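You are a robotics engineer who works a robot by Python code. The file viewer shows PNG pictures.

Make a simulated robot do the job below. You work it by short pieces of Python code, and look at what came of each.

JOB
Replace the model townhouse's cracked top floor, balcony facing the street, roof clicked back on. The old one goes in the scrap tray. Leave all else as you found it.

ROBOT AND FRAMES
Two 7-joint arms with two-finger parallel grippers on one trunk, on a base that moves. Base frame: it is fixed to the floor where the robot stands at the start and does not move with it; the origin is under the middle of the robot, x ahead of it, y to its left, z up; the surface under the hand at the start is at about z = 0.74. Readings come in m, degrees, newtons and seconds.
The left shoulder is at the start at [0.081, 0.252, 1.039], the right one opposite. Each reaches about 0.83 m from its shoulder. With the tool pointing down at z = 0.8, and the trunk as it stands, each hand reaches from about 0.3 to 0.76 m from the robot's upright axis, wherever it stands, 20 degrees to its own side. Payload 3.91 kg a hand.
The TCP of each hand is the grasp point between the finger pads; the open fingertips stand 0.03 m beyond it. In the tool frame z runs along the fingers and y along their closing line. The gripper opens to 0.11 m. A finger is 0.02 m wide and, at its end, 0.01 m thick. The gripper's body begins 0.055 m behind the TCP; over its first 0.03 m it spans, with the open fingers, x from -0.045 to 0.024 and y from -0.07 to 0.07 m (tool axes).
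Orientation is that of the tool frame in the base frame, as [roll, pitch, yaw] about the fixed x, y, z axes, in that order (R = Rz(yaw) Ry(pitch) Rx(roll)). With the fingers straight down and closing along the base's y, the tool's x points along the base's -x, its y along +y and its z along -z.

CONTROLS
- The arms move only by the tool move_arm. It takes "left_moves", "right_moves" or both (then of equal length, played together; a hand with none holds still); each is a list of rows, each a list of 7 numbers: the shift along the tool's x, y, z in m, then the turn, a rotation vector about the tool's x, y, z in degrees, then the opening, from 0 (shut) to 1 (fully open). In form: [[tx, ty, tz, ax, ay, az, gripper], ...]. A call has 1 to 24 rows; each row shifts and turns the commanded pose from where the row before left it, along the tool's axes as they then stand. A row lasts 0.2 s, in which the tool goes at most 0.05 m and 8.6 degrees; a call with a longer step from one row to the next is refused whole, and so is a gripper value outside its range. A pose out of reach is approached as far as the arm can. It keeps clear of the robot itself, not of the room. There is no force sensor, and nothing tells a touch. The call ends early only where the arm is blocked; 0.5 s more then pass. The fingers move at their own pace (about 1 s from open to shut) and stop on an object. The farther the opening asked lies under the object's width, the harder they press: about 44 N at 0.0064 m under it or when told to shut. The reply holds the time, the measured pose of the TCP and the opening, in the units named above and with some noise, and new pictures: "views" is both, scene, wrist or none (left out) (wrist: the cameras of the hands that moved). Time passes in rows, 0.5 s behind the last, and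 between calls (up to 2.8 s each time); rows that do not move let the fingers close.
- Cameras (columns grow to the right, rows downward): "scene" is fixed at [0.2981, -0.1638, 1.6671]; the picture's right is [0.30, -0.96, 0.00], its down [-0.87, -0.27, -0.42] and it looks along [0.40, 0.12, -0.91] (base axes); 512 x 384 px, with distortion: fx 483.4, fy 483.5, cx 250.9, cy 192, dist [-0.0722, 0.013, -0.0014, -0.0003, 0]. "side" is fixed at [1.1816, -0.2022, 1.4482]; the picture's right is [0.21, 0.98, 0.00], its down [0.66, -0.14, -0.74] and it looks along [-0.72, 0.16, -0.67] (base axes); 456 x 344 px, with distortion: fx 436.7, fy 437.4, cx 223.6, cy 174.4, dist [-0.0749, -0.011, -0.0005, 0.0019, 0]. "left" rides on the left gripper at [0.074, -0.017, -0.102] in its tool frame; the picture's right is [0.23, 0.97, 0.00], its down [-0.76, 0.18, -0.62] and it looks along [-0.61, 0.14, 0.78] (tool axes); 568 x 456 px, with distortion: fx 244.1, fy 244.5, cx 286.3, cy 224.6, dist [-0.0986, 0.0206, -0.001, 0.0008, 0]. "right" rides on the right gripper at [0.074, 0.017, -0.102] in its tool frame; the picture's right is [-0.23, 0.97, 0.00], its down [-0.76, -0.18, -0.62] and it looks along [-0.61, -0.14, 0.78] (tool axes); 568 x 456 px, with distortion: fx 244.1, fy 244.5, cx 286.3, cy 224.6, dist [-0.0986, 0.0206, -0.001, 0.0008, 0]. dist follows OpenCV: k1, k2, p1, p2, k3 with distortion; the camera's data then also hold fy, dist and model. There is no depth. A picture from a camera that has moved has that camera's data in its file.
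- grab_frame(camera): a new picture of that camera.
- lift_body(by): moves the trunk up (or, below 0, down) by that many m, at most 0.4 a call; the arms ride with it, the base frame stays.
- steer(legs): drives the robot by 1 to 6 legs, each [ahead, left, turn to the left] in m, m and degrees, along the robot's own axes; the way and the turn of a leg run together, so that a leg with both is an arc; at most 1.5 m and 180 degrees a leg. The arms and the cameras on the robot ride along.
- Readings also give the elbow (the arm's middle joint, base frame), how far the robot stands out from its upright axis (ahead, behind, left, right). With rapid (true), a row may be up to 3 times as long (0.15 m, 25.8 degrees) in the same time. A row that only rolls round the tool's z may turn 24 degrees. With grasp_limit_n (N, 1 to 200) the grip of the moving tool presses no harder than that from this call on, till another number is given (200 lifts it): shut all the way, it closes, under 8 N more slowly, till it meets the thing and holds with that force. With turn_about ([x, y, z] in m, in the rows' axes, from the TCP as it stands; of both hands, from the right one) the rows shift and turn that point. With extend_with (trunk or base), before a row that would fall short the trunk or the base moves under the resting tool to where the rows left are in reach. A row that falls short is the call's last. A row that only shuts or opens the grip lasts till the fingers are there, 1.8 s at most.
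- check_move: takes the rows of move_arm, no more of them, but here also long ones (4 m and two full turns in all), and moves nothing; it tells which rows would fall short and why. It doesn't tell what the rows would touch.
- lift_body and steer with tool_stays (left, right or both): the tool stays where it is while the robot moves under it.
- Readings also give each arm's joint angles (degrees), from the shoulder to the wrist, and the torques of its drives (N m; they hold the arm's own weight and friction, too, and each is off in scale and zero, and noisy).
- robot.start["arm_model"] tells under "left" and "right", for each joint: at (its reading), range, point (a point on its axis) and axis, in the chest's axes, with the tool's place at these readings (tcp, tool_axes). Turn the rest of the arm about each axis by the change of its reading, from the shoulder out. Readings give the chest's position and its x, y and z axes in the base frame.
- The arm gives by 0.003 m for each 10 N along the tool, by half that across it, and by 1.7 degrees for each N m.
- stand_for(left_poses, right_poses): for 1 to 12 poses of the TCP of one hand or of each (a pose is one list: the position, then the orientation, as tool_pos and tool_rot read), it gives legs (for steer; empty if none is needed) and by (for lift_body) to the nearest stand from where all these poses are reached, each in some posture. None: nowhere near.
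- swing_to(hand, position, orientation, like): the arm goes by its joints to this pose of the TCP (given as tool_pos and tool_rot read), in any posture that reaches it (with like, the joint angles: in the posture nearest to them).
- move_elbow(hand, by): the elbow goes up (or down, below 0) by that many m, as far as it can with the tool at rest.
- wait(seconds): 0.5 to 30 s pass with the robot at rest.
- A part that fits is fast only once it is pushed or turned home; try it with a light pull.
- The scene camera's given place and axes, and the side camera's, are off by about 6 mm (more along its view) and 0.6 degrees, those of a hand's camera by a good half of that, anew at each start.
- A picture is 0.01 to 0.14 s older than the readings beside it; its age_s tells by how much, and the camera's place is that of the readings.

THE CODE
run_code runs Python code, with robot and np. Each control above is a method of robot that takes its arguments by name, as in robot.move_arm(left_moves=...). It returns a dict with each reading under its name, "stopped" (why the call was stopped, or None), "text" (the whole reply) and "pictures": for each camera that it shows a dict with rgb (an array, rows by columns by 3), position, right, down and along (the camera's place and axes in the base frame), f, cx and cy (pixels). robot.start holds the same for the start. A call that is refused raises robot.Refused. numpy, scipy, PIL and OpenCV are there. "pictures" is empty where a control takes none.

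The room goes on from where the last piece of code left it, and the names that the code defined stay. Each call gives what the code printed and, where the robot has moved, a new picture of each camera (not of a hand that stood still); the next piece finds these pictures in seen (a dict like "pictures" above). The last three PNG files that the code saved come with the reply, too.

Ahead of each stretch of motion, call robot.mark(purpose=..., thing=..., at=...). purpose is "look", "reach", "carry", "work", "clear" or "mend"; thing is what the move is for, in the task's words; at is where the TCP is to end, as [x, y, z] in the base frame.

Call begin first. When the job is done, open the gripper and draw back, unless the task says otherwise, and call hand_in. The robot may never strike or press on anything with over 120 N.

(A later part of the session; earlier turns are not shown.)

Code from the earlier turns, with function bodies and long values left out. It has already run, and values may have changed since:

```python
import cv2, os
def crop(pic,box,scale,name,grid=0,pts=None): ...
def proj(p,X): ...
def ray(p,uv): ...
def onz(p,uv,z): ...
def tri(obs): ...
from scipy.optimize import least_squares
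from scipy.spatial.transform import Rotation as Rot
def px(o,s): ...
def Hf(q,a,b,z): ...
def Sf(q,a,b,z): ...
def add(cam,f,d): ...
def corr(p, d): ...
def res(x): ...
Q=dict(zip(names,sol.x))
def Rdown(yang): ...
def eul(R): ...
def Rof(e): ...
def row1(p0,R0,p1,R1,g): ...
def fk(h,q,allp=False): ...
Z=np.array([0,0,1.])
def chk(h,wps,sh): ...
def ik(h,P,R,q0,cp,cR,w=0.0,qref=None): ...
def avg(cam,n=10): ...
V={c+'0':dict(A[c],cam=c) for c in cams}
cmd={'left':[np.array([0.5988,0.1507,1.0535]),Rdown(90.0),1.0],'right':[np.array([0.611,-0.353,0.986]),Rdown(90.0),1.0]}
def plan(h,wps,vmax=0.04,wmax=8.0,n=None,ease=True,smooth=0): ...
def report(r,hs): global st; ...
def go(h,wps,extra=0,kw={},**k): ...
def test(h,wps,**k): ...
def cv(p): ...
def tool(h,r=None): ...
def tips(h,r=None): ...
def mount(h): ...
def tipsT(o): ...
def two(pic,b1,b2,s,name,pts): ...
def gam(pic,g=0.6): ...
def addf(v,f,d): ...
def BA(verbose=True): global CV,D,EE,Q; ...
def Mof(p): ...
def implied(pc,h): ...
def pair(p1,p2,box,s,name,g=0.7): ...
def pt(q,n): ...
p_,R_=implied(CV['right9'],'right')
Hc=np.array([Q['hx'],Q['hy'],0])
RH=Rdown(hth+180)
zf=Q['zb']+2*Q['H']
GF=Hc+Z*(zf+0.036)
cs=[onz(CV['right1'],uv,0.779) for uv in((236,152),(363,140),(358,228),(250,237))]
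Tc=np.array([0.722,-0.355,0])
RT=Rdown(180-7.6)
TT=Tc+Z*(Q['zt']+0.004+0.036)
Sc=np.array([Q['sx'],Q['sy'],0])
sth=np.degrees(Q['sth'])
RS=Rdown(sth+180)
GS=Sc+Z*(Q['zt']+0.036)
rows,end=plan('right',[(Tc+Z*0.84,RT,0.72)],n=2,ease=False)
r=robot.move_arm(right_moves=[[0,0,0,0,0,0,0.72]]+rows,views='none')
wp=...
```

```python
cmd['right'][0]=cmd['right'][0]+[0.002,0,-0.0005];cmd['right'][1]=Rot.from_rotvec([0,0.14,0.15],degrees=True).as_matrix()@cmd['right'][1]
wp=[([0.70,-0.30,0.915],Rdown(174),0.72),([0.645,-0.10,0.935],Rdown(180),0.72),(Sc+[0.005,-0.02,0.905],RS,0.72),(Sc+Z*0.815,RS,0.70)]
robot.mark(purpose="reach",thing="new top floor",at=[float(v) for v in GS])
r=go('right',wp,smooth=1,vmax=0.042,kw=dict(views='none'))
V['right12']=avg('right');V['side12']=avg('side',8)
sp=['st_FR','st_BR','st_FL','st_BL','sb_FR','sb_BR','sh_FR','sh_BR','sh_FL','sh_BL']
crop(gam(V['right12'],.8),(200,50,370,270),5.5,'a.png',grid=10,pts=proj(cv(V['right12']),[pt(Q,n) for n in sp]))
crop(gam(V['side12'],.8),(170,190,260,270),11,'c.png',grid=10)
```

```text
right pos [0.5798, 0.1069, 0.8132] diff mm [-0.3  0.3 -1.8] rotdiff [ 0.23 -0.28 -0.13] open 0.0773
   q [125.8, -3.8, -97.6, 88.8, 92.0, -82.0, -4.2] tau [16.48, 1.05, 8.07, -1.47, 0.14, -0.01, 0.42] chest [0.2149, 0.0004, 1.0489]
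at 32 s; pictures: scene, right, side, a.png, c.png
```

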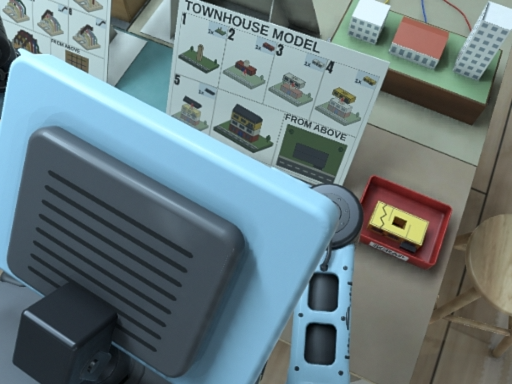

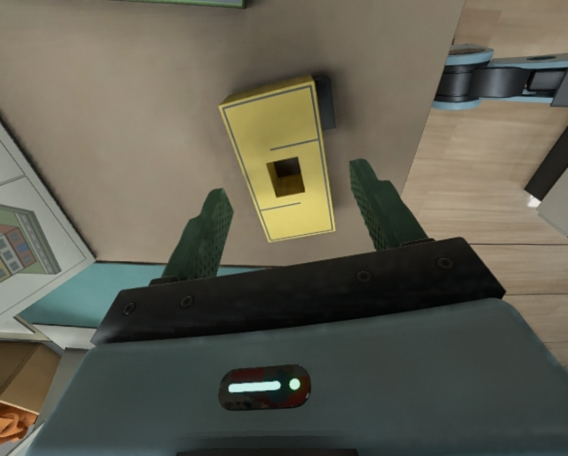

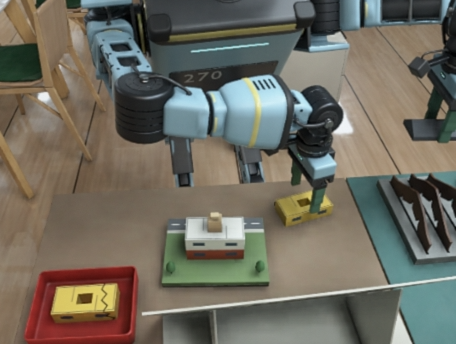

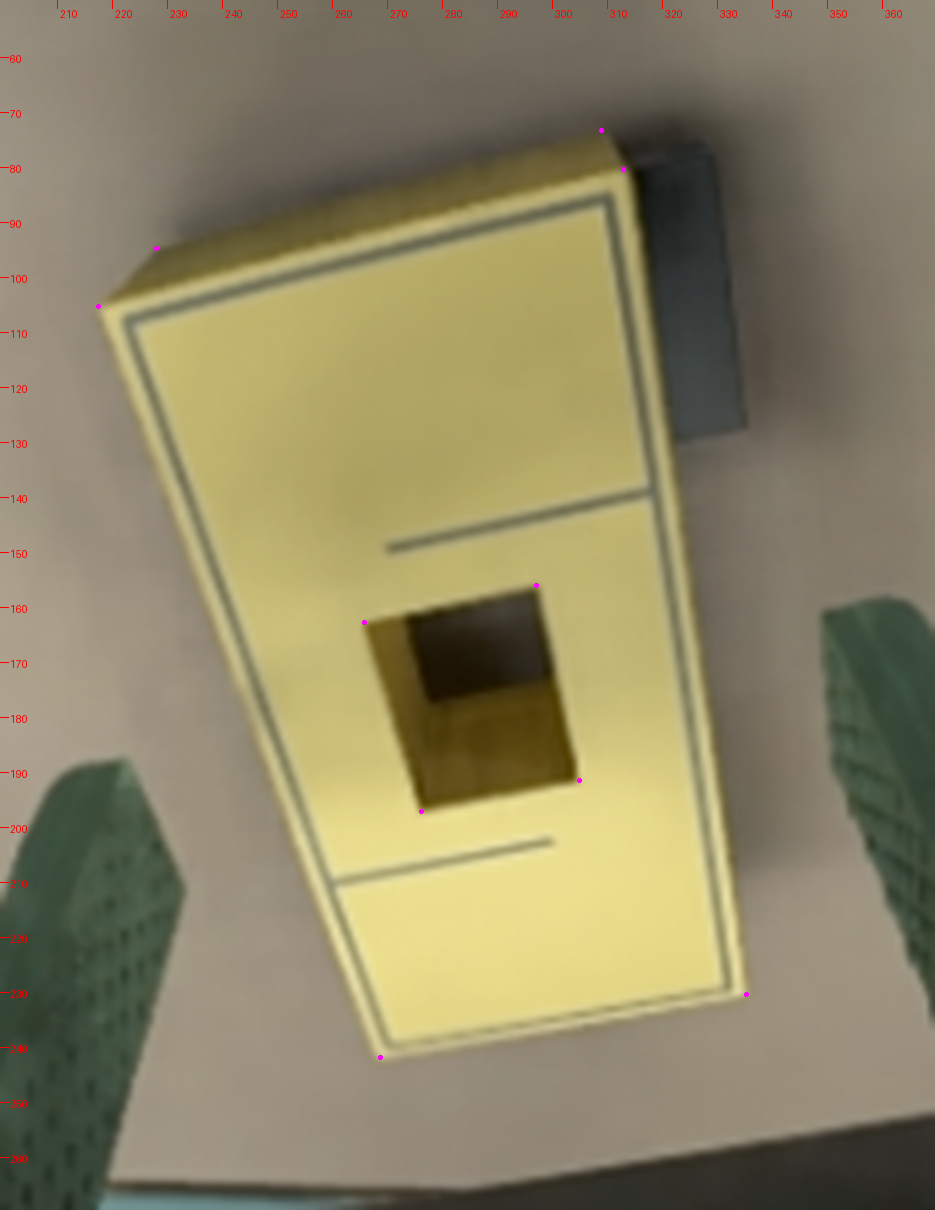

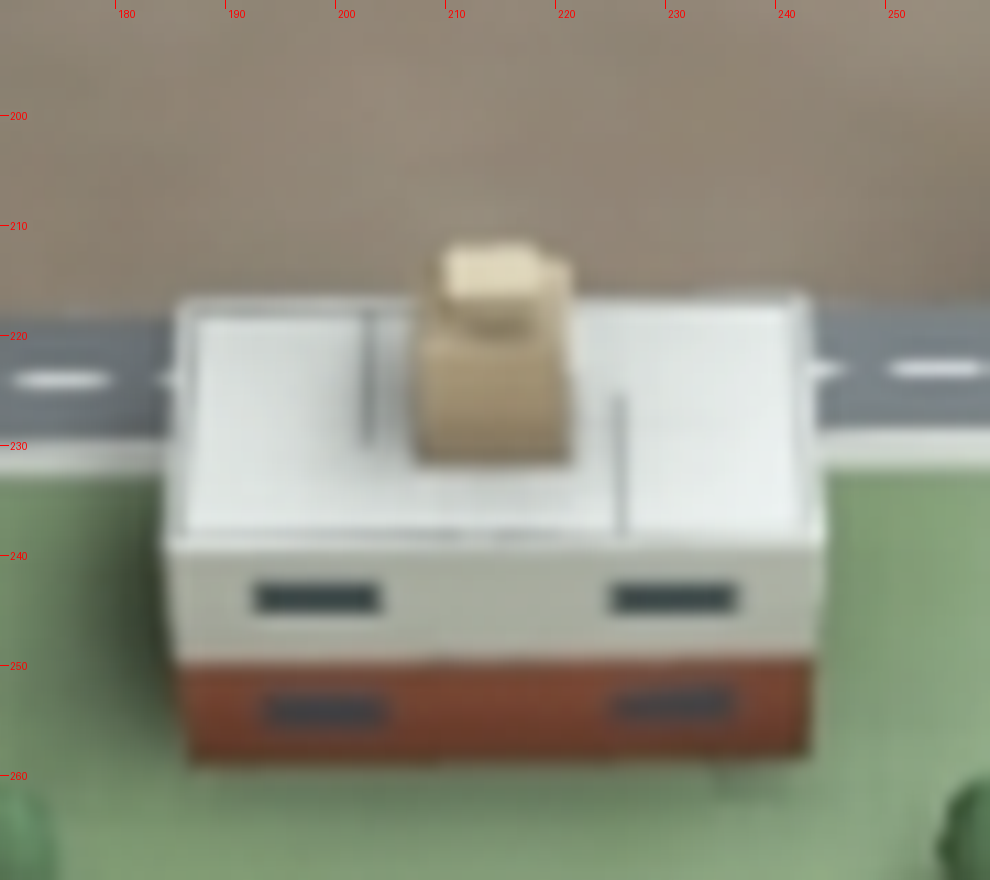

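```python
add('right12',px((200,50),5.5),dict(st_BR=(99,309),st_FR=(628,171),st_FL=(746,996),st_BL=(381,1060),sh_BR=(364,624),sh_FR=(538,587),sh_FL=(580,781),sh_BL=(421,812),sb_FR=(606,130),sb_BR=(160,248)))
BA(False)
p_,R_=implied(CV['right12'],'right')
Sc=np.array([Q['sx'],Q['sy'],0]);sth=np.degrees(Q['sth']);RS=Rdown(sth+180);GS=Sc+Z*(Q['zt']+0.036)
print(p_,cmd['right'][0],Rot.from_matrix(R_@RS.T).as_rotvec(degrees=True),GS,sth)
cmd['right'][0]=p_.copy();cmd['right'][1]=R_.copy()
robot.mark(purpose="reach",thing="new top floor",at=[float(v) for v in GS])
rows,end=plan('right',[(GS,RS,0.64)],n=3,ease=False);rows+=[[0,0,0,0,0,0,0.64],[0,0,0,0,0,0,0.0]];end[2]=0.0
r=robot.move_arm(right_moves=rows,grasp_limit_n=25,views='none');cmd['right']=end;report(r,['right'])
V['right13']=avg('right')
pair(V['right11'],V['right13'],(180,40,380,280),3.7,'b.png')
```

```text
[0.57936254 0.10590808 0.81499234] [0.58014888 0.10656606 0.815     ] [ 0.32637752 -0.30322994  0.00826971] [0.58012585 0.10658006 0.77655181] 6.535584658626208
right pos [0.5807, 0.1053, 0.7749] diff mm [ 0.6 -1.3 -1.7] rotdiff [-0.32  0.16 -0.04] open 0.0553
   q [121.8, -4.8, -101.1, 86.5, 89.1, -79.3, -5.0] tau [16.94, 0.65, 8.07, -0.91, 0.29, -0.13, 0.33] chest [0.2136, 0.0002, 1.0513]
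at 34 s; pictures: scene, right, side, b.png
```

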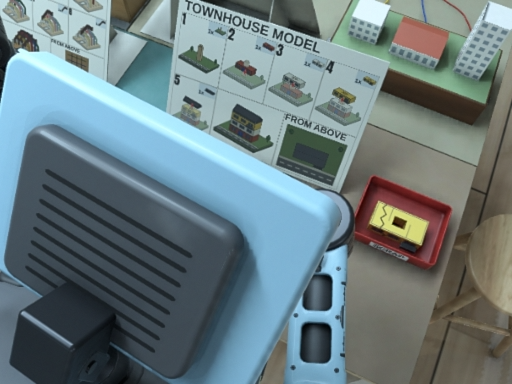

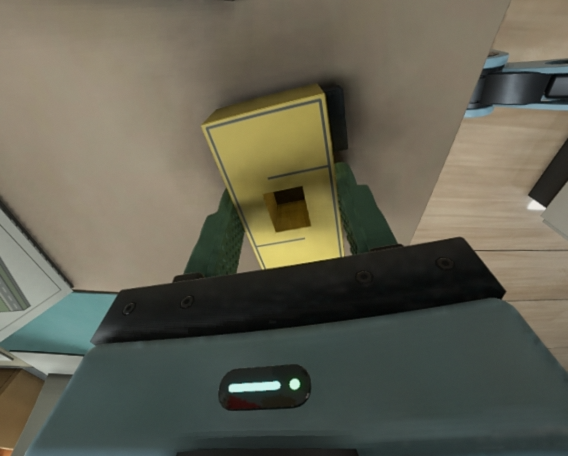

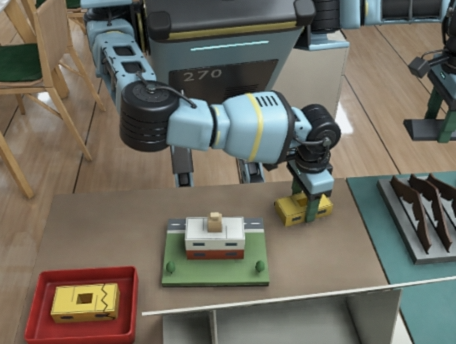

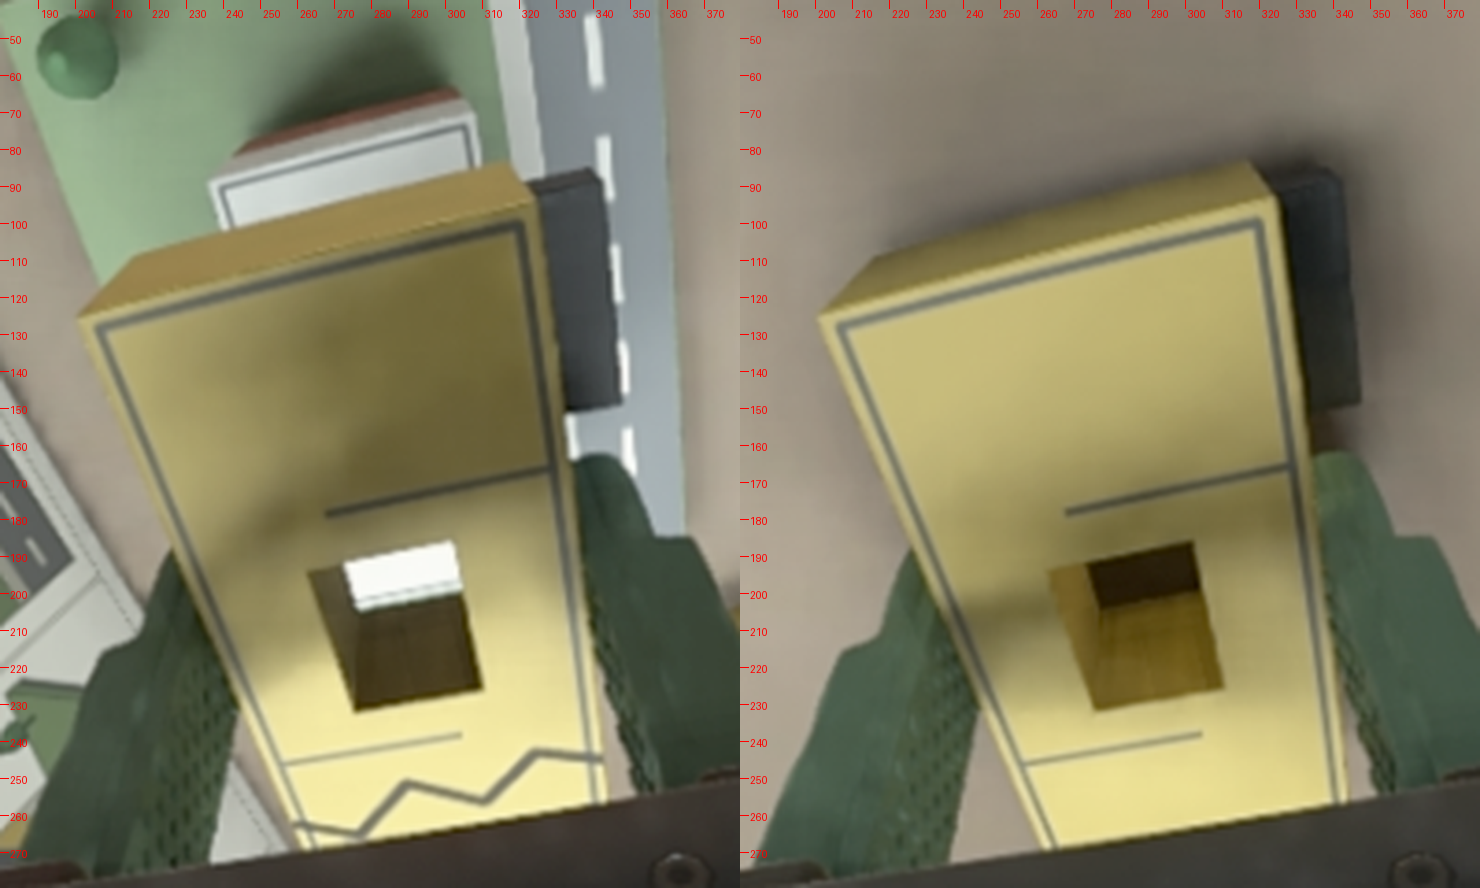

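```python
cmd['right'][1]=Rot.from_rotvec([-0.1,0.1,0],degrees=True).as_matrix()@cmd['right'][1]
hth=np.degrees(Q['hth']); Hc=np.array([Q['hx'],Q['hy'],0]);RH=Rdown(hth+180);GF=Hc+Z*(Q['zb']+2*Q['H']+0.036)
wp=[(Sc+Z*0.85,RS,0),(Sc+[0.015,-0.045,0.915],Rdown(182),0),(Hc+[-0.01,0.03,0.925],RH,0),(GF+Z*0.065,RH,0)]
test('right',wp,smooth=1,vmax=0.035)
robot.mark(purpose="carry",thing="new top floor",at=[float(v) for v in GF])
r=go('right',wp,smooth=1,vmax=0.035,kw=dict(views='none'))
V['right14']=avg('right');V['side14']=avg('side',6)
pair(V['right11'],V['right14'],(165,0,380,240),3.4,'a.png')
pair(V['side11'],V['side14'],(165,170,265,265),7,'b.png')
```

```text
12 every row is in reach
right pos [0.6517, -0.1035, 0.9201] diff mm [ 1.5 -0.2  0.5] rotdiff [ 0.08 -0.12  0.5 ] open 0.0553
   q [134.5, 29.0, -92.0, 101.5, 100.1, -91.3, -6.3] tau [17.31, 0.99, 7.85, -2.52, 0.19, -0.11, 0.33] chest [0.2149, 0.0006, 1.0515]
at 37 s; pictures: scene, right, side, a.png, b.png
```

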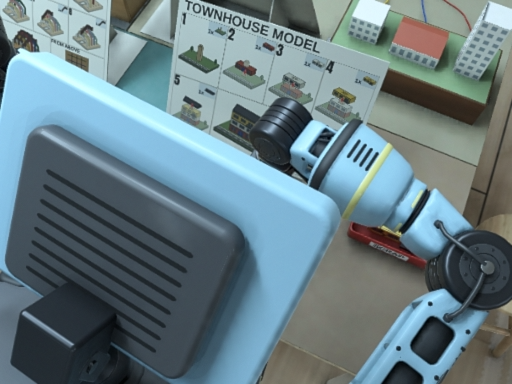

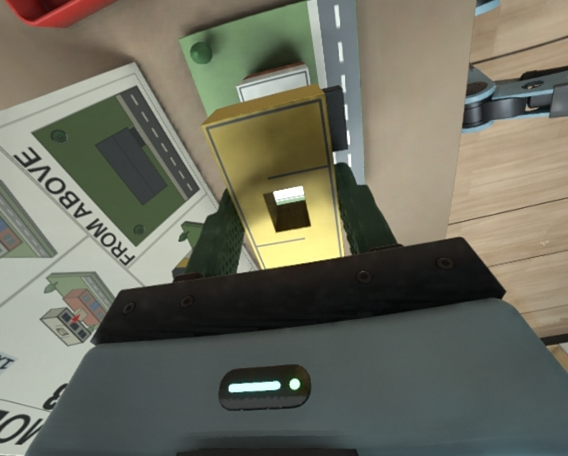

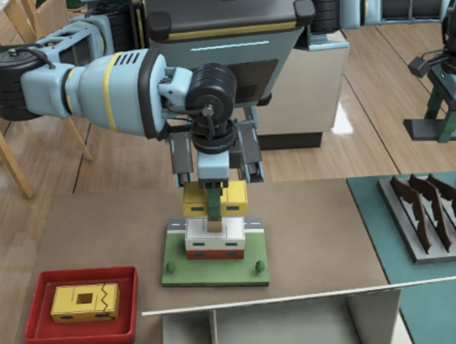

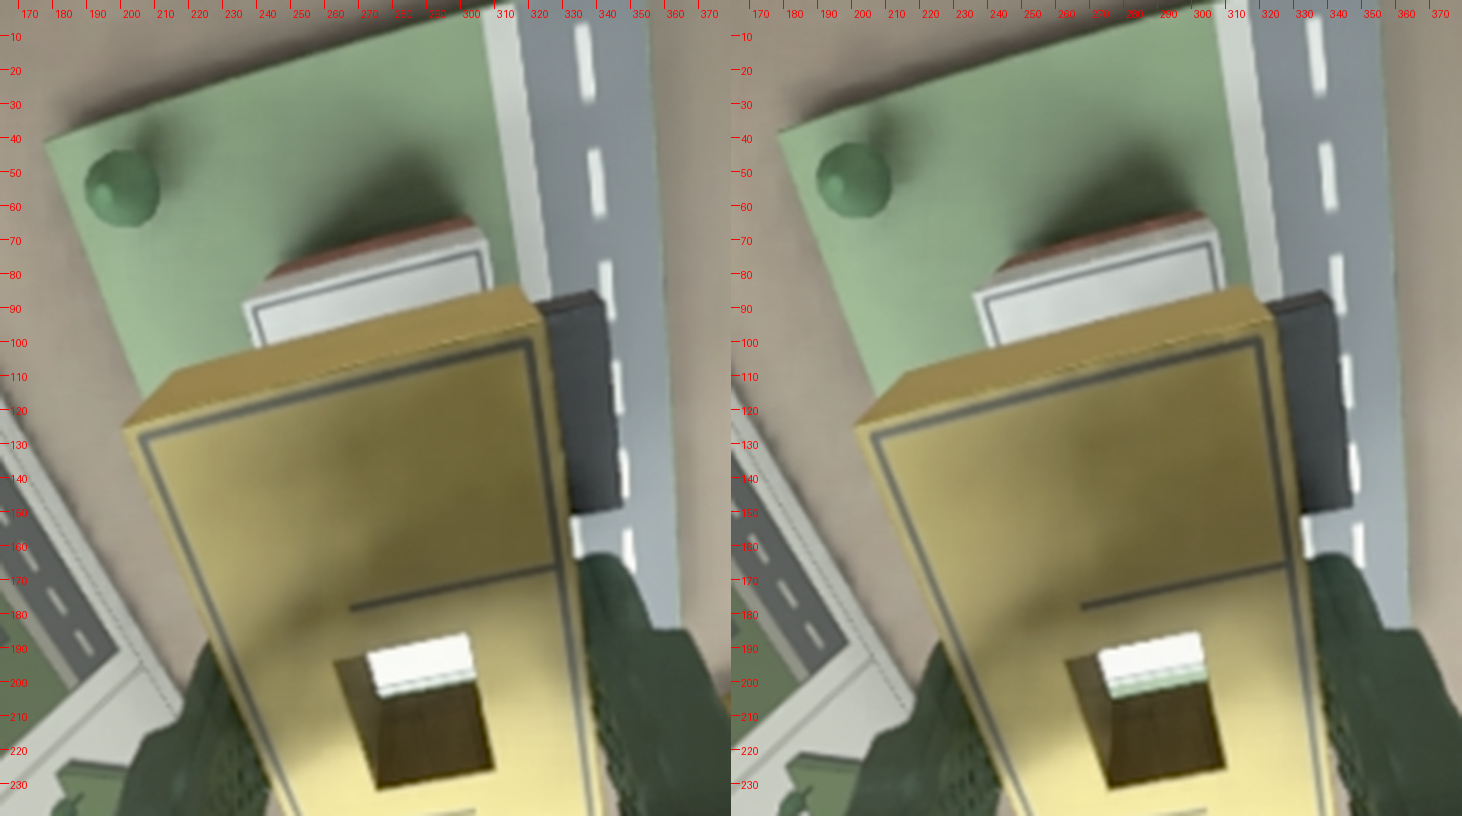

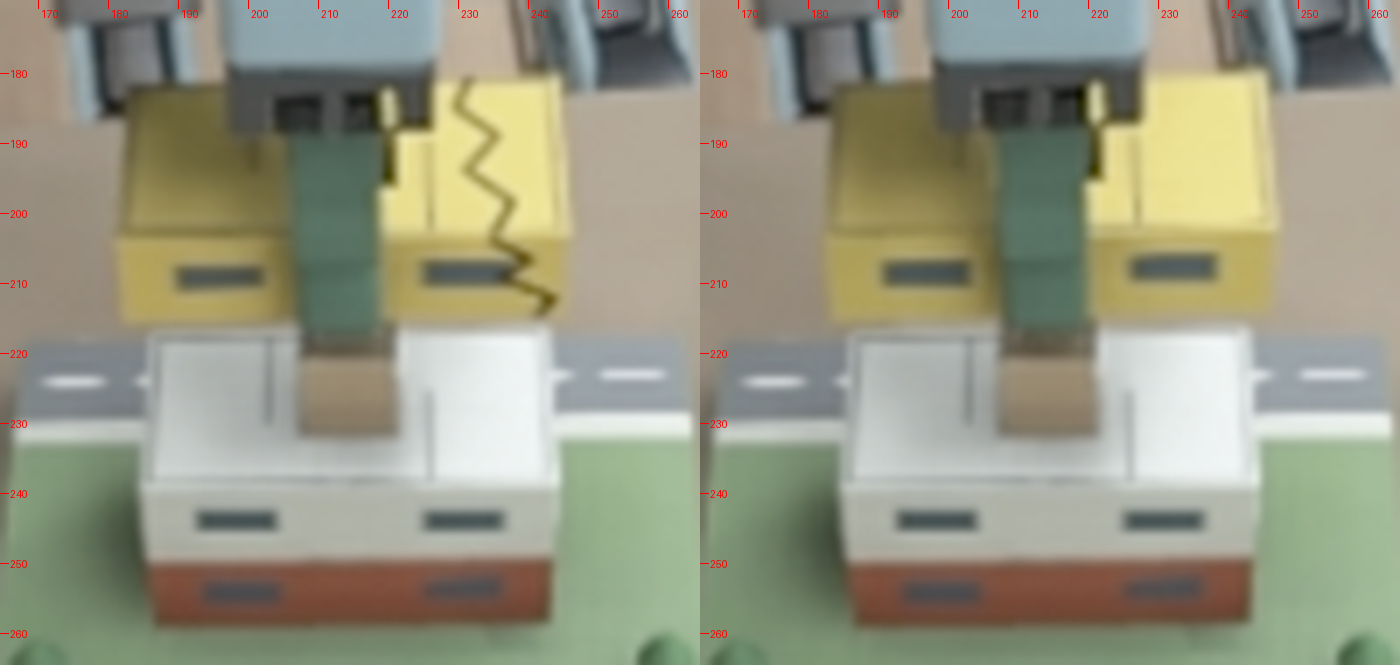

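```python
def gray(p):
    g=cv2.cvtColor(p['rgb'],cv2.COLOR_RGB2GRAY).astype(np.float32)
    g=np.log(g+12);g=g-cv2.GaussianBlur(g,(0,0),6);return np.clip(g*160+128,0,255).astype(np.uint8)
sheetP=np.array([[0.7646,-0.2249,0.7436],[0.8012,0.1891,0.7436],[0.9114,-0.2364,1.0065]])+[0.003,0.001,-0.003]
sn=np.cross(sheetP[1]-sheetP[0],sheetP[2]-sheetP[0]);sn/=np.linalg.norm(sn)
def onplane(p,uv,z):
    if z=='sheet':
        d=ray(p,uv);return p['position']+d*((sheetP[0]-p['position'])@sn)/(d@sn)
    return onz(p,uv,z)
def relpose(refc,new,regions,h,show=None,win=15):
    g0,g1=gray(refc),gray(new);P3=[];U=[];U0=[]
    for poly,z,nmax in regions:
        m=np.zeros(g0.shape,np.uint8);cv2.fillPoly(m,[np.array(poly,np.int32)],255)
        f=cv2.goodFeaturesToTrack(g0,nmax,0.08,6,mask=m,blockSize=5)
        if f is None: continue
        n,s_,e=cv2.calcOpticalFlowPyrLK(g0,g1,f,None,winSize=(win,win),maxLevel=1,criteria=(3,50,0.003))
        for a,b,ok in zip(f[:,0],n[:,0],s_[:,0]):
            if ok:P3.append(onplane(refc,a,z));U.append(b);U0.append(a)
    P3=np.array(P3);U=np.array(U)
    s=least_squares(lambda d:np.r_[((proj(corr(refc,d),P3)-U)/0.15).ravel(),d[3:]/0.01],np.zeros(6),loss='cauchy',x_scale=1e-3)
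    s=least_squares(lambda d:np.r_[((proj(corr(refc,d),P3)-U)/0.15).ravel(),d[3:]/0.01],least_squares(lambda d:(proj(corr(refc,d),P3)-U).ravel(),np.zeros(6),loss='soft_l1',f_scale=.3,x_scale=1e-3).x,loss='cauchy',x_scale=1e-3)
    nc=corr(refc,s.x);p0,R0=implied(refc,h);p1,R1=implied(nc,h)
    e=np.linalg.norm(proj(nc,P3)-U,axis=1)
    print('n',len(U),'median err',np.median(e).round(2),'dp mm world',np.round((p1-p0)*1e3,2),'tool',np.round(R0.T@(p1-p0)*1e3,2),'drot',np.round(Rot.from_matrix(R1@R0.T).as_rotvec(degrees=True),2))
    if show: crop(refc,(0,0,568,340),2,show,pts=[u for u,ee in zip(U0,e) if ee<0.5])
    return p1-p0,R1@R0.T
reg=[([(172,32),(300,0),(352,0),(356,78),(318,76),(300,55),(232,72),(200,100)],Q['zb'],25),([(234,84),(310,62),(313,78),(240,96)],Q['zb']+2*Q['H'],4),
 ([(5,112),(135,62),(190,190),(130,275),(70,335),(5,335)],'sheet',50),([(2,2),(120,2),(35,35),(2,20)],0.775,5),([(475,150),(565,150),(565,330),(515,290),(500,240),(470,225)],0.0,15)]
dp,dR=relpose(cv(V['right11']),V['right14'],reg,'right','a.png')
# where the lifted reference stood relative to the seated pose
for k in('right10','right11','right14'): print(k,implied(cv(V[k]),'right')[0])
```

```text
n 78 median err 0.06 dp mm world [0.17 1.44 1.5 ] tool [-1.44  0.12 -1.5 ] drot [ 0.03 -0.13  0.21]
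right10 [ 0.65017542 -0.10394702  0.85375834]
right11 [ 0.65172729 -0.1046715   0.91875901]
right14 [ 0.65100249 -0.10356774  0.92012223]
at 37 s; pictures: a.png
```

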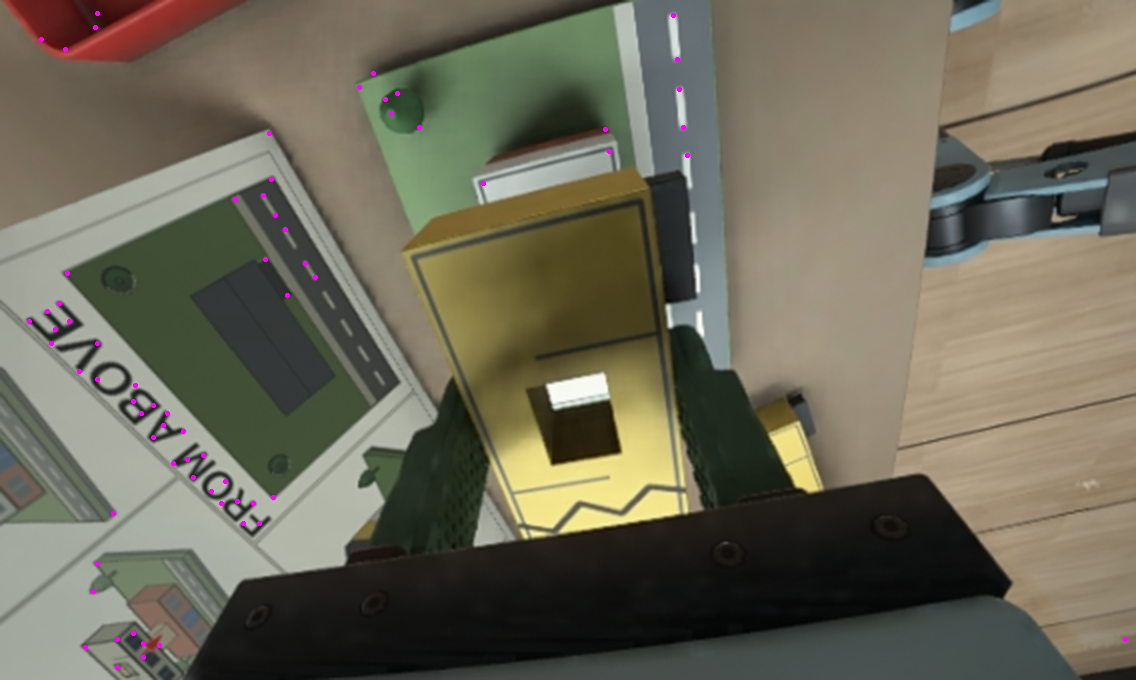

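```python
def rays(p,uv):
    K=np.array([[p['f'],0,p['cx']],[0,p['fy'],p['cy']],[0,0,1]])
    n=cv2.undistortPointsIter(np.array(uv,float).reshape(-1,1,2),K,np.array(p['dist']),None,None,(3,40,1e-9))[:,0]
    return n[:,:1]*p['right']+n[:,1:]*p['down']+p['along']
def hit(p,uv,z):
    d=rays(p,uv);n,o=(sn,sheetP[0]) if z=='sheet' else (Z,Z*z)
    return p['position']+d*(((o-p['position'])@n)/(d@n))[:,None]
UV=np.stack(np.meshgrid(np.arange(568),np.arange(456)),-1).reshape(-1,2)
def relpose2(refc,newc,regions,h,show=None):
    """regions drawn in the NEW picture; newc is a first guess of its camera"""
    cur=newc;g1=gray(newc)
    for it in range(2):
        P3=[];U=[]
        for poly,z,nmax in regions:
            m=np.zeros(g1.shape,np.uint8);cv2.fillPoly(m,[np.array(poly,np.int32)],255)
            f=cv2.goodFeaturesToTrack(g1,nmax,0.08,6,mask=m,blockSize=5)
            if f is None: continue
            mp=proj(refc,hit(cur,UV,z)).reshape(456,568,2).astype(np.float32)
            g0=gray(dict(rgb=cv2.remap(refc['rgb'],mp[...,0],mp[...,1],cv2.INTER_CUBIC,borderMode=cv2.BORDER_REPLICATE)))
            n,s_,e=cv2.calcOpticalFlowPyrLK(g1,g0,f,None,winSize=(13,13),maxLevel=1,criteria=(3,50,0.003))
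            ok=s_[:,0]>0
            if ok.any():P3+=list(hit(cur,n[ok,0],z));U+=list(f[ok,0])
        P3=np.array(P3);U=np.array(U)
        d=least_squares(lambda d:(proj(corr(cur,d),P3)-U).ravel(),np.zeros(6),loss='soft_l1',f_scale=.3,x_scale=1e-3).x
        d=least_squares(lambda d:((proj(corr(cur,d),P3)-U)/0.2).ravel(),d,loss='cauchy',x_scale=1e-3).x
        cur=corr(cur,d)
    p0,R0=implied(refc,h);p1,R1=implied(cur,h);e=np.linalg.norm(proj(cur,P3)-U,axis=1)
    print('n',len(U),'good',(e<.5).sum(),'median err',np.median(e).round(2),'dp mm',np.round((p1-p0)*1e3,2),'drot',np.round(Rot.from_matrix(R1@R0.T).as_rotvec(degrees=True),2))
    if show: crop(newc,(0,0,568,340),2,show,pts=[u for u,ee in zip(U,e) if ee<0.5])
    return p1-p0,R1@R0.T,cur
reg2=reg[:1]+reg[2:3]
for k in('right11','right14'): d_=relpose2(cv(V['right10']),cv(V[k]),reg2,'right')
d_=relpose2(CV['right9'],cv(V['right10']),[([(140,35),(260,0),(375,0),(378,80),(325,75),(305,62),(225,85),(180,110)],Q['zb'],25),([(5,112),(95,72),(180,210),(130,275),(70,335),(5,335)],'sheet',50)],'right')
R10=d_[2];print('seated tool pose',implied(R10,'right'),GF)
d_=relpose2(R10,cv(V['right14']),reg2,'right');print(implied(d_[2],'right')[0])
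d_=relpose2(CV['right8'],cv(V['right14']),reg2,'right');print(implied(d_[2],'right')[0])
```

```text
n 60 good 35 median err 0.16 dp mm [ 0.58 -0.13 66.16] drot [-0.15  0.22 -0.  ]
n 62 good 34 median err 0.27 dp mm [ 0.76  1.37 67.61] drot [-0.16  0.08  0.2 ]
n 52 good 50 median err 0.04 dp mm [ 1.66 -1.47 -0.58] drot [0.39 0.1  0.35]
seated tool pose (array([ 0.65055731, -0.10392496,  0.8542463 ]), array([[-1.97418064e-01, -9.80318884e-01, -9.97211094e-04],
       [-9.80316727e-01,  1.97415053e-01,  2.53228102e-03],
       [-2.28557843e-03,  1.47750073e-03, -9.99996297e-01]])) [ 0.65015932 -0.10332466  0.85462477]
n 62 good 33 median err 0.27 dp mm [ 0.85  1.43 67.6 ] drot [-0.15  0.09  0.2 ]
[ 0.65141093 -0.10249505  0.92184751]
n 64 good 51 median err 0.11 dp mm [  3.06  15.16 -45.32] drot [ 0.18 -0.17  0.63]
[ 0.65036787 -0.10286961  0.92035337]
at 37 s; pictures: none, as the robot has not moved
```

```python
cmd['right'][0]=np.array([0.6509,-0.1026,0.9208]);cmd['right'][1]=Rot.from_rotvec([0,0,0.3],degrees=True).as_matrix()@RH
GN=np.array([0.6503,-0.1039,0.8544])
r=go('right',[(GN+Z*0.034,RH,0)],n=3,ease=False,kw=dict(views='none'))
V['right15']=avg('right');V['side15']=avg('side',6)
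reg3=[([(155,30),(280,0),(365,0),(366,80),(325,76),(303,60),(228,78),(190,108)],Q['zb'],25),([(5,112),(110,65),(180,200),(130,275),(70,335),(5,335)],'sheet',50)]
for ref in (R10,CV['right9'],CV['right8']):
    d_=relpose2(ref,cv(V['right15']),reg3,'right');print(implied(d_[2],'right')[0])
crop(gam(V['right15'],.7),(245,170,325,245),12,'a.png',grid=10)
pair(V['side10'],V['side15'],(165,170,265,265),7,'b.png')
```

```text
right pos [0.6502, -0.1045, 0.8888] diff mm [-0.1 -0.6  0.4] rotdiff [-0.  -0.  -0.1] open 0.0553
   q [131.4, 29.6, -93.5, 102.8, 96.7, -88.9, -5.3] tau [18.01, 0.22, 8.36, -2.08, 0.26, -0.09, 0.35] chest [0.2149, 0.0005, 1.0515]
n 58 good 41 median err 0.1 dp mm [ 0.07 -1.15 34.38] drot [-0.19  0.04 -0.33]
[ 0.65062519 -0.10507256  0.88863104]
n 58 good 40 median err 0.11 dp mm [ 1.47 -2.6  33.6 ] drot [0.21 0.03 0.  ]
[ 0.65036276 -0.10505557  0.88842977]
n 61 good 52 median err 0.13 dp mm [  2.42  12.88 -78.66] drot [ 0.07 -0.23  0.05]
[ 0.64972586 -0.10515174  0.88701404]
at 38 s; pictures: scene, right, side, a.png, b.png
```

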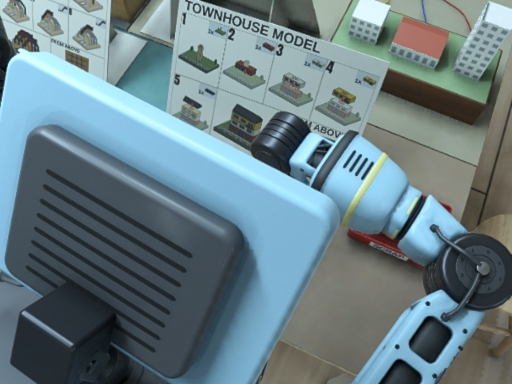

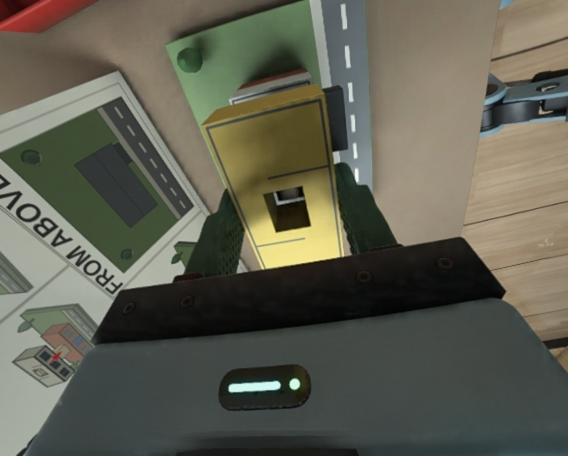

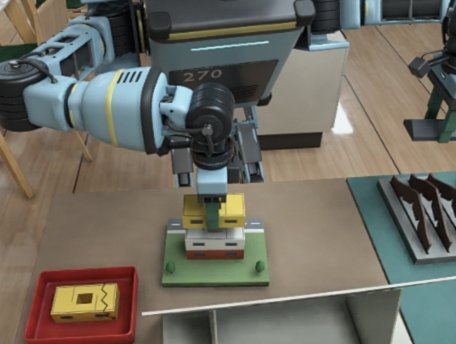

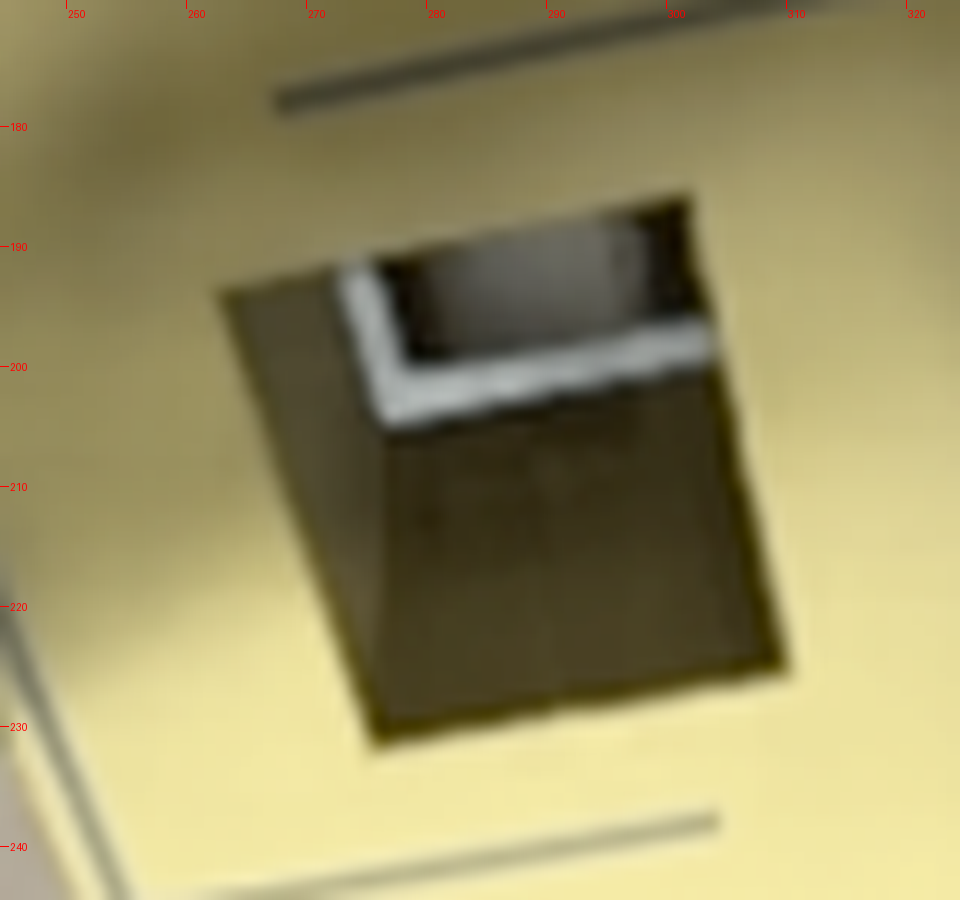

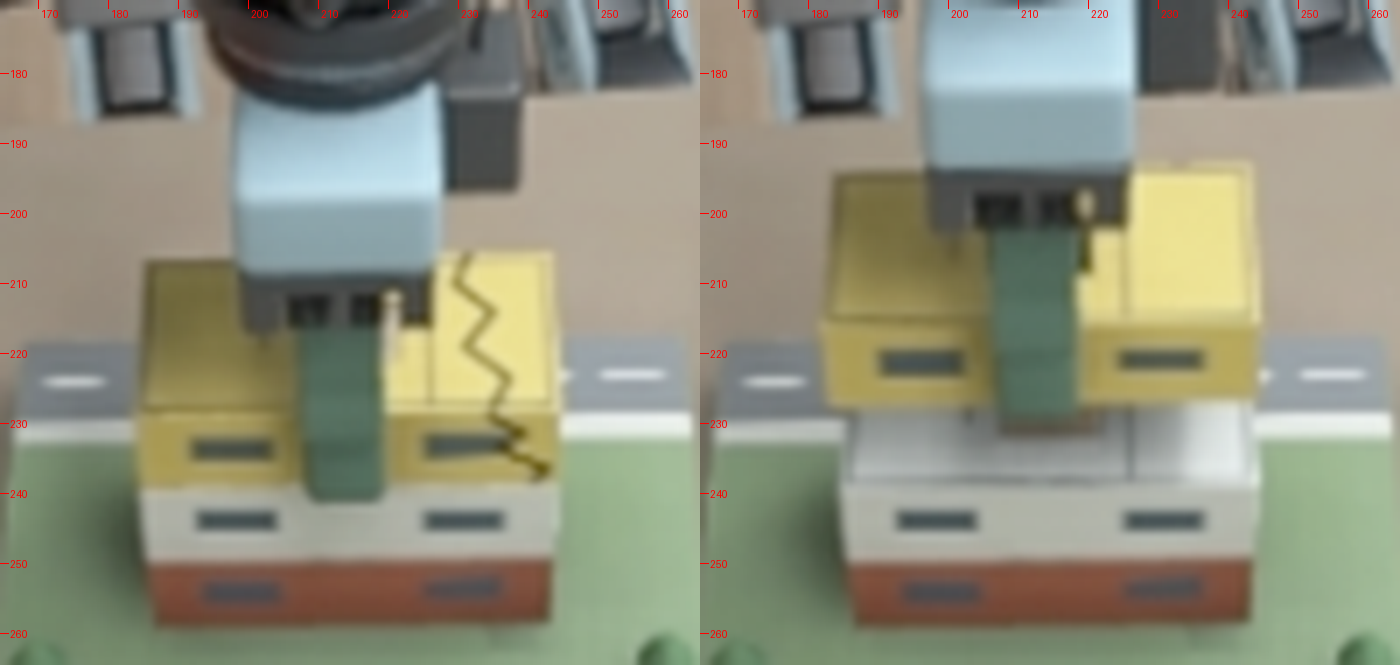

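```python
c15=relpose2(R10,cv(V['right15']),reg3,'right')[2]
p15,Rr=implied(c15,'right');f=px((245,170),12)
def inH(X): return np.round(np.array([[np.cos(Q['hth']),np.sin(Q['hth'])],[-np.sin(Q['hth']),np.cos(Q['hth'])]])@(X[:2]-Hc[:2])*1e3,2)
ztop=Q['zb']+3*Q['H']; zbot=Q['zb']+2*Q['H']+(p15[2]-0.8543)
print('post BL',inH(onz(c15,f(410,365),ztop)),'hole bottom BL',inH(onz(c15,f(383,430),zbot)))
print('hole top',[inH(onz(c15,f(*u),zbot+Q['H'])) for u in((216,291),(693,190),(793,678),(372,752))])
print('post in right9',[inH(onz(CV['right9'],px((245,170),13)(*u),ztop)) for u in((213,316),(668,220),(785,708),(372,775))])
print('hole in right9',[inH(onz(CV['right9'],px((245,170),13)(*u),ztop)) for u in((185,297),(697,193),(812,716),(362,797))])
```

```text
n 58 good 41 median err 0.1 dp mm [ 0.07 -1.15 34.38] drot [-0.19  0.04 -0.33]
post BL [ 9.93 12.06] hole bottom BL [11.85 13.6 ]
hole top [array([ 11.07, -15.05]), array([-10.33, -15.21]), array([-10.01,  12.41]), array([11.14, 12.29])]
post in right9 [array([  9.86, -12.68]), array([ -9.16, -12.82]), array([-9.19, 12.72]), array([ 9.84, 12.29])]
hole in right9 [array([ 10.71, -13.8 ]), array([-10.54, -13.75]), array([-10.29,  13.45]), array([10.63, 13.45])]
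at 38 s; pictures: none, as the robot has not moved
```

```python
robot.mark(purpose="carry",thing="new top floor",at=[float(v) for v in GN])
cmd['right'][0]=p15.copy()
GN=np.array([p15[0]+0.0001,p15[1]+0.0010,0.8543])
r=go('right',[([GN[0],GN[1],p15[2]-0.001],None,0),([GN[0],GN[1],p15[2]-0.009],None,0)],n=4,ease=False,vmax=0.003,kw=dict(views='none'))
V['right16']=avg('right',6);V['side16']=avg('side',4)
d_=relpose2(R10,cv(V['right16']),reg3,'right');print(implied(d_[2],'right')[0])
pair(V['right15'],V['right16'],(190,60,350,250),4.5,'a.png')
pair(V['side15'],V['side16'],(165,170,265,265),7,'b.png')
```

```text
right pos [0.6507, -0.1038, 0.8797] diff mm [-0.   0.3  0.1] rotdiff [-0.  -0.  -0.1] open 0.0553
   q [130.5, 29.3, -93.9, 102.8, 95.8, -88.2, -5.1] tau [17.51, 0.85, 8.17, -2.11, 0.13, 0.1, 0.36] chest [0.2149, 0.0006, 1.0515]
n 58 good 44 median err 0.08 dp mm [ 0.15  0.48 25.64] drot [-0.17 -0.   -0.28]
[ 0.65070572 -0.10344574  0.8798895 ]
at 39 s; pictures: scene, right, side, a.png, b.png
```

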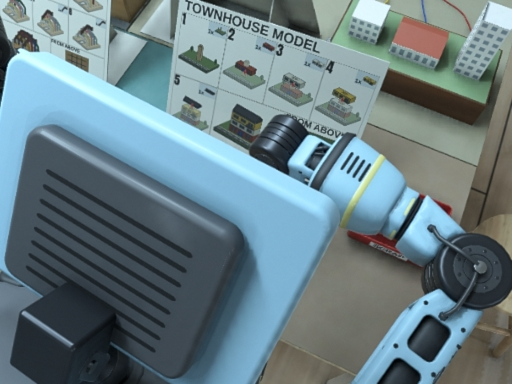

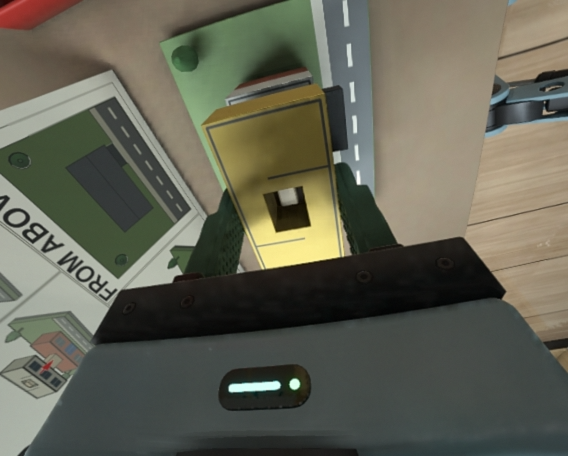

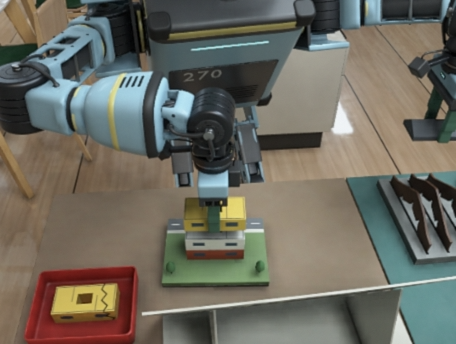

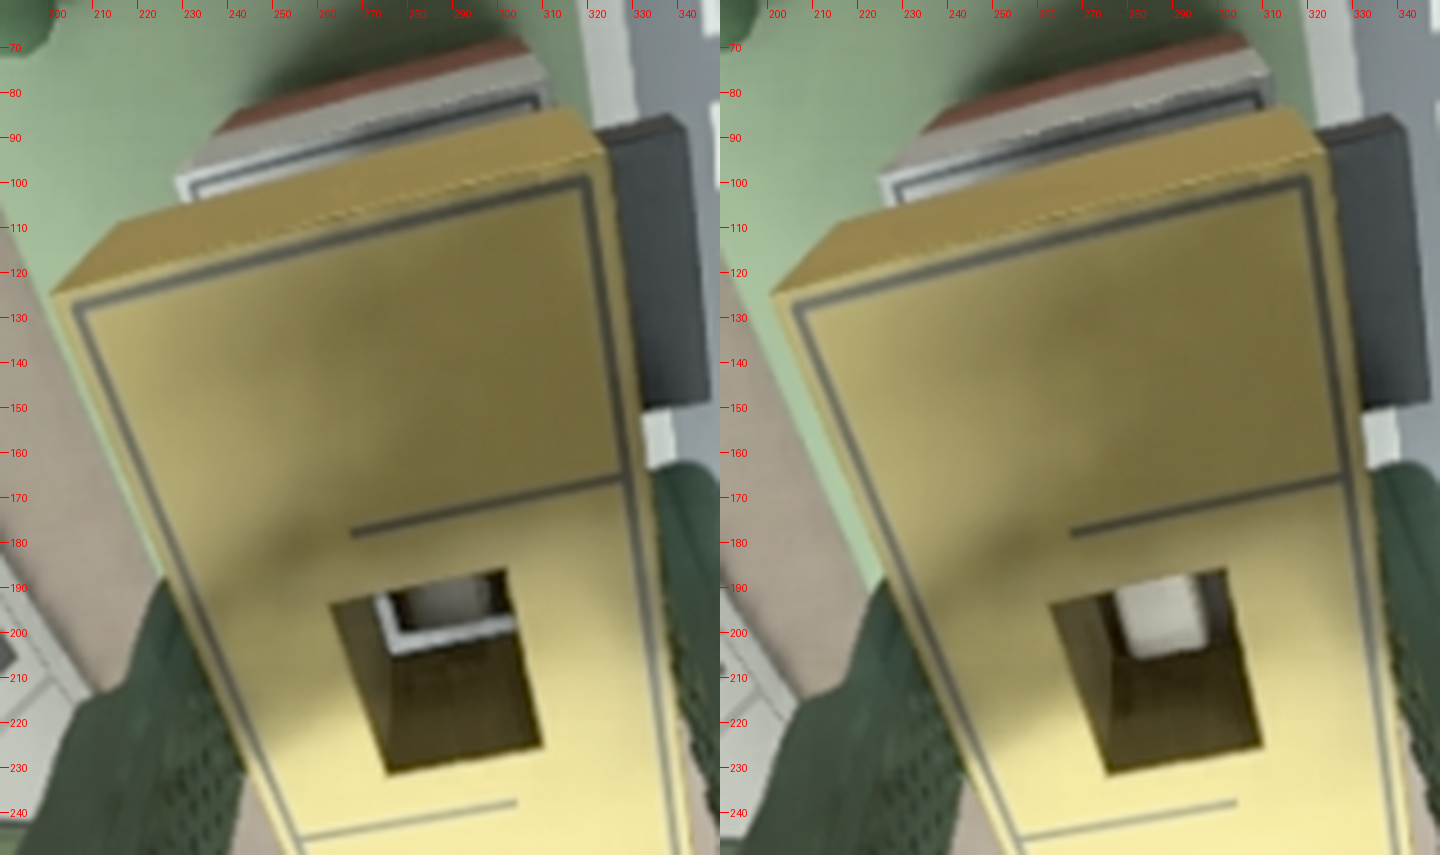

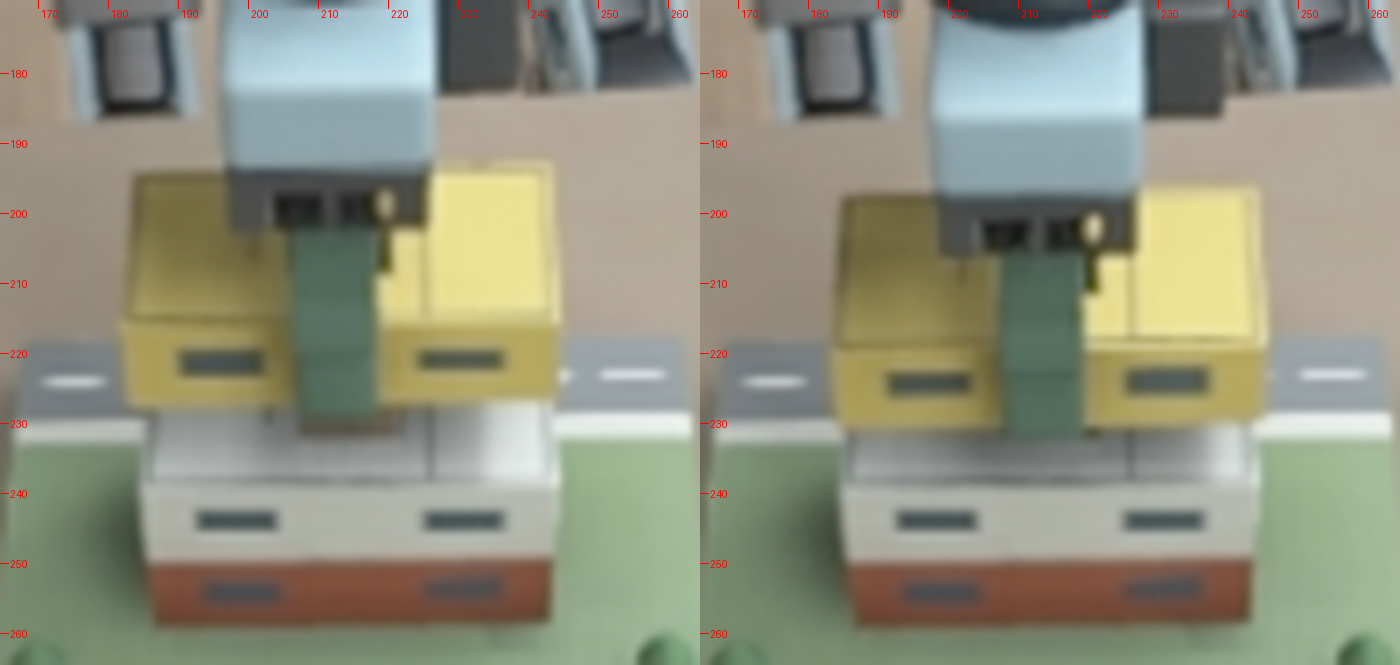

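```python
r=go('right',[([GN[0]-0.0002,GN[1]-0.0001,0.8543-0.0018],None,0)],n=5,kw=dict(views='none'))
V['right17']=avg('right',8);V['side17']=avg('side',6)
reg4=[([(140,35),(260,0),(375,0),(378,80),(325,75),(305,62),(225,85),(180,110)],Q['zb'],25),([(5,112),(95,72),(180,210),(130,275),(70,335),(5,335)],'sheet',50)]
d_=relpose2(R10,cv(V['right17']),reg4,'right');print(implied(d_[2],'right')[0])
pair(V['right10'],V['right17'],(190,60,350,250),4.5,'a.png')
pair(V['side10'],V['side17'],(165,170,265,265),7,'b.png')
```

```text
right pos [0.6507, -0.1038, 0.8522] diff mm [ 0.2  0.4 -0.3] rotdiff [-0.29  0.06 -0.1 ] open 0.0553
   q [129.0, 29.1, -96.3, 102.8, 93.9, -85.7, -5.0] tau [14.25, 0.52, 6.25, -1.39, 0.09, 0.46, 0.29] chest [0.2145, 0.0008, 1.0514]
n 52 good 51 median err 0.04 dp mm [-0.02  0.6   0.38] drot [-0.3   0.02 -0.36]
[ 0.65053391 -0.10332657  0.85462765]
at 40 s; pictures: scene, right, side, a.png, b.png
```

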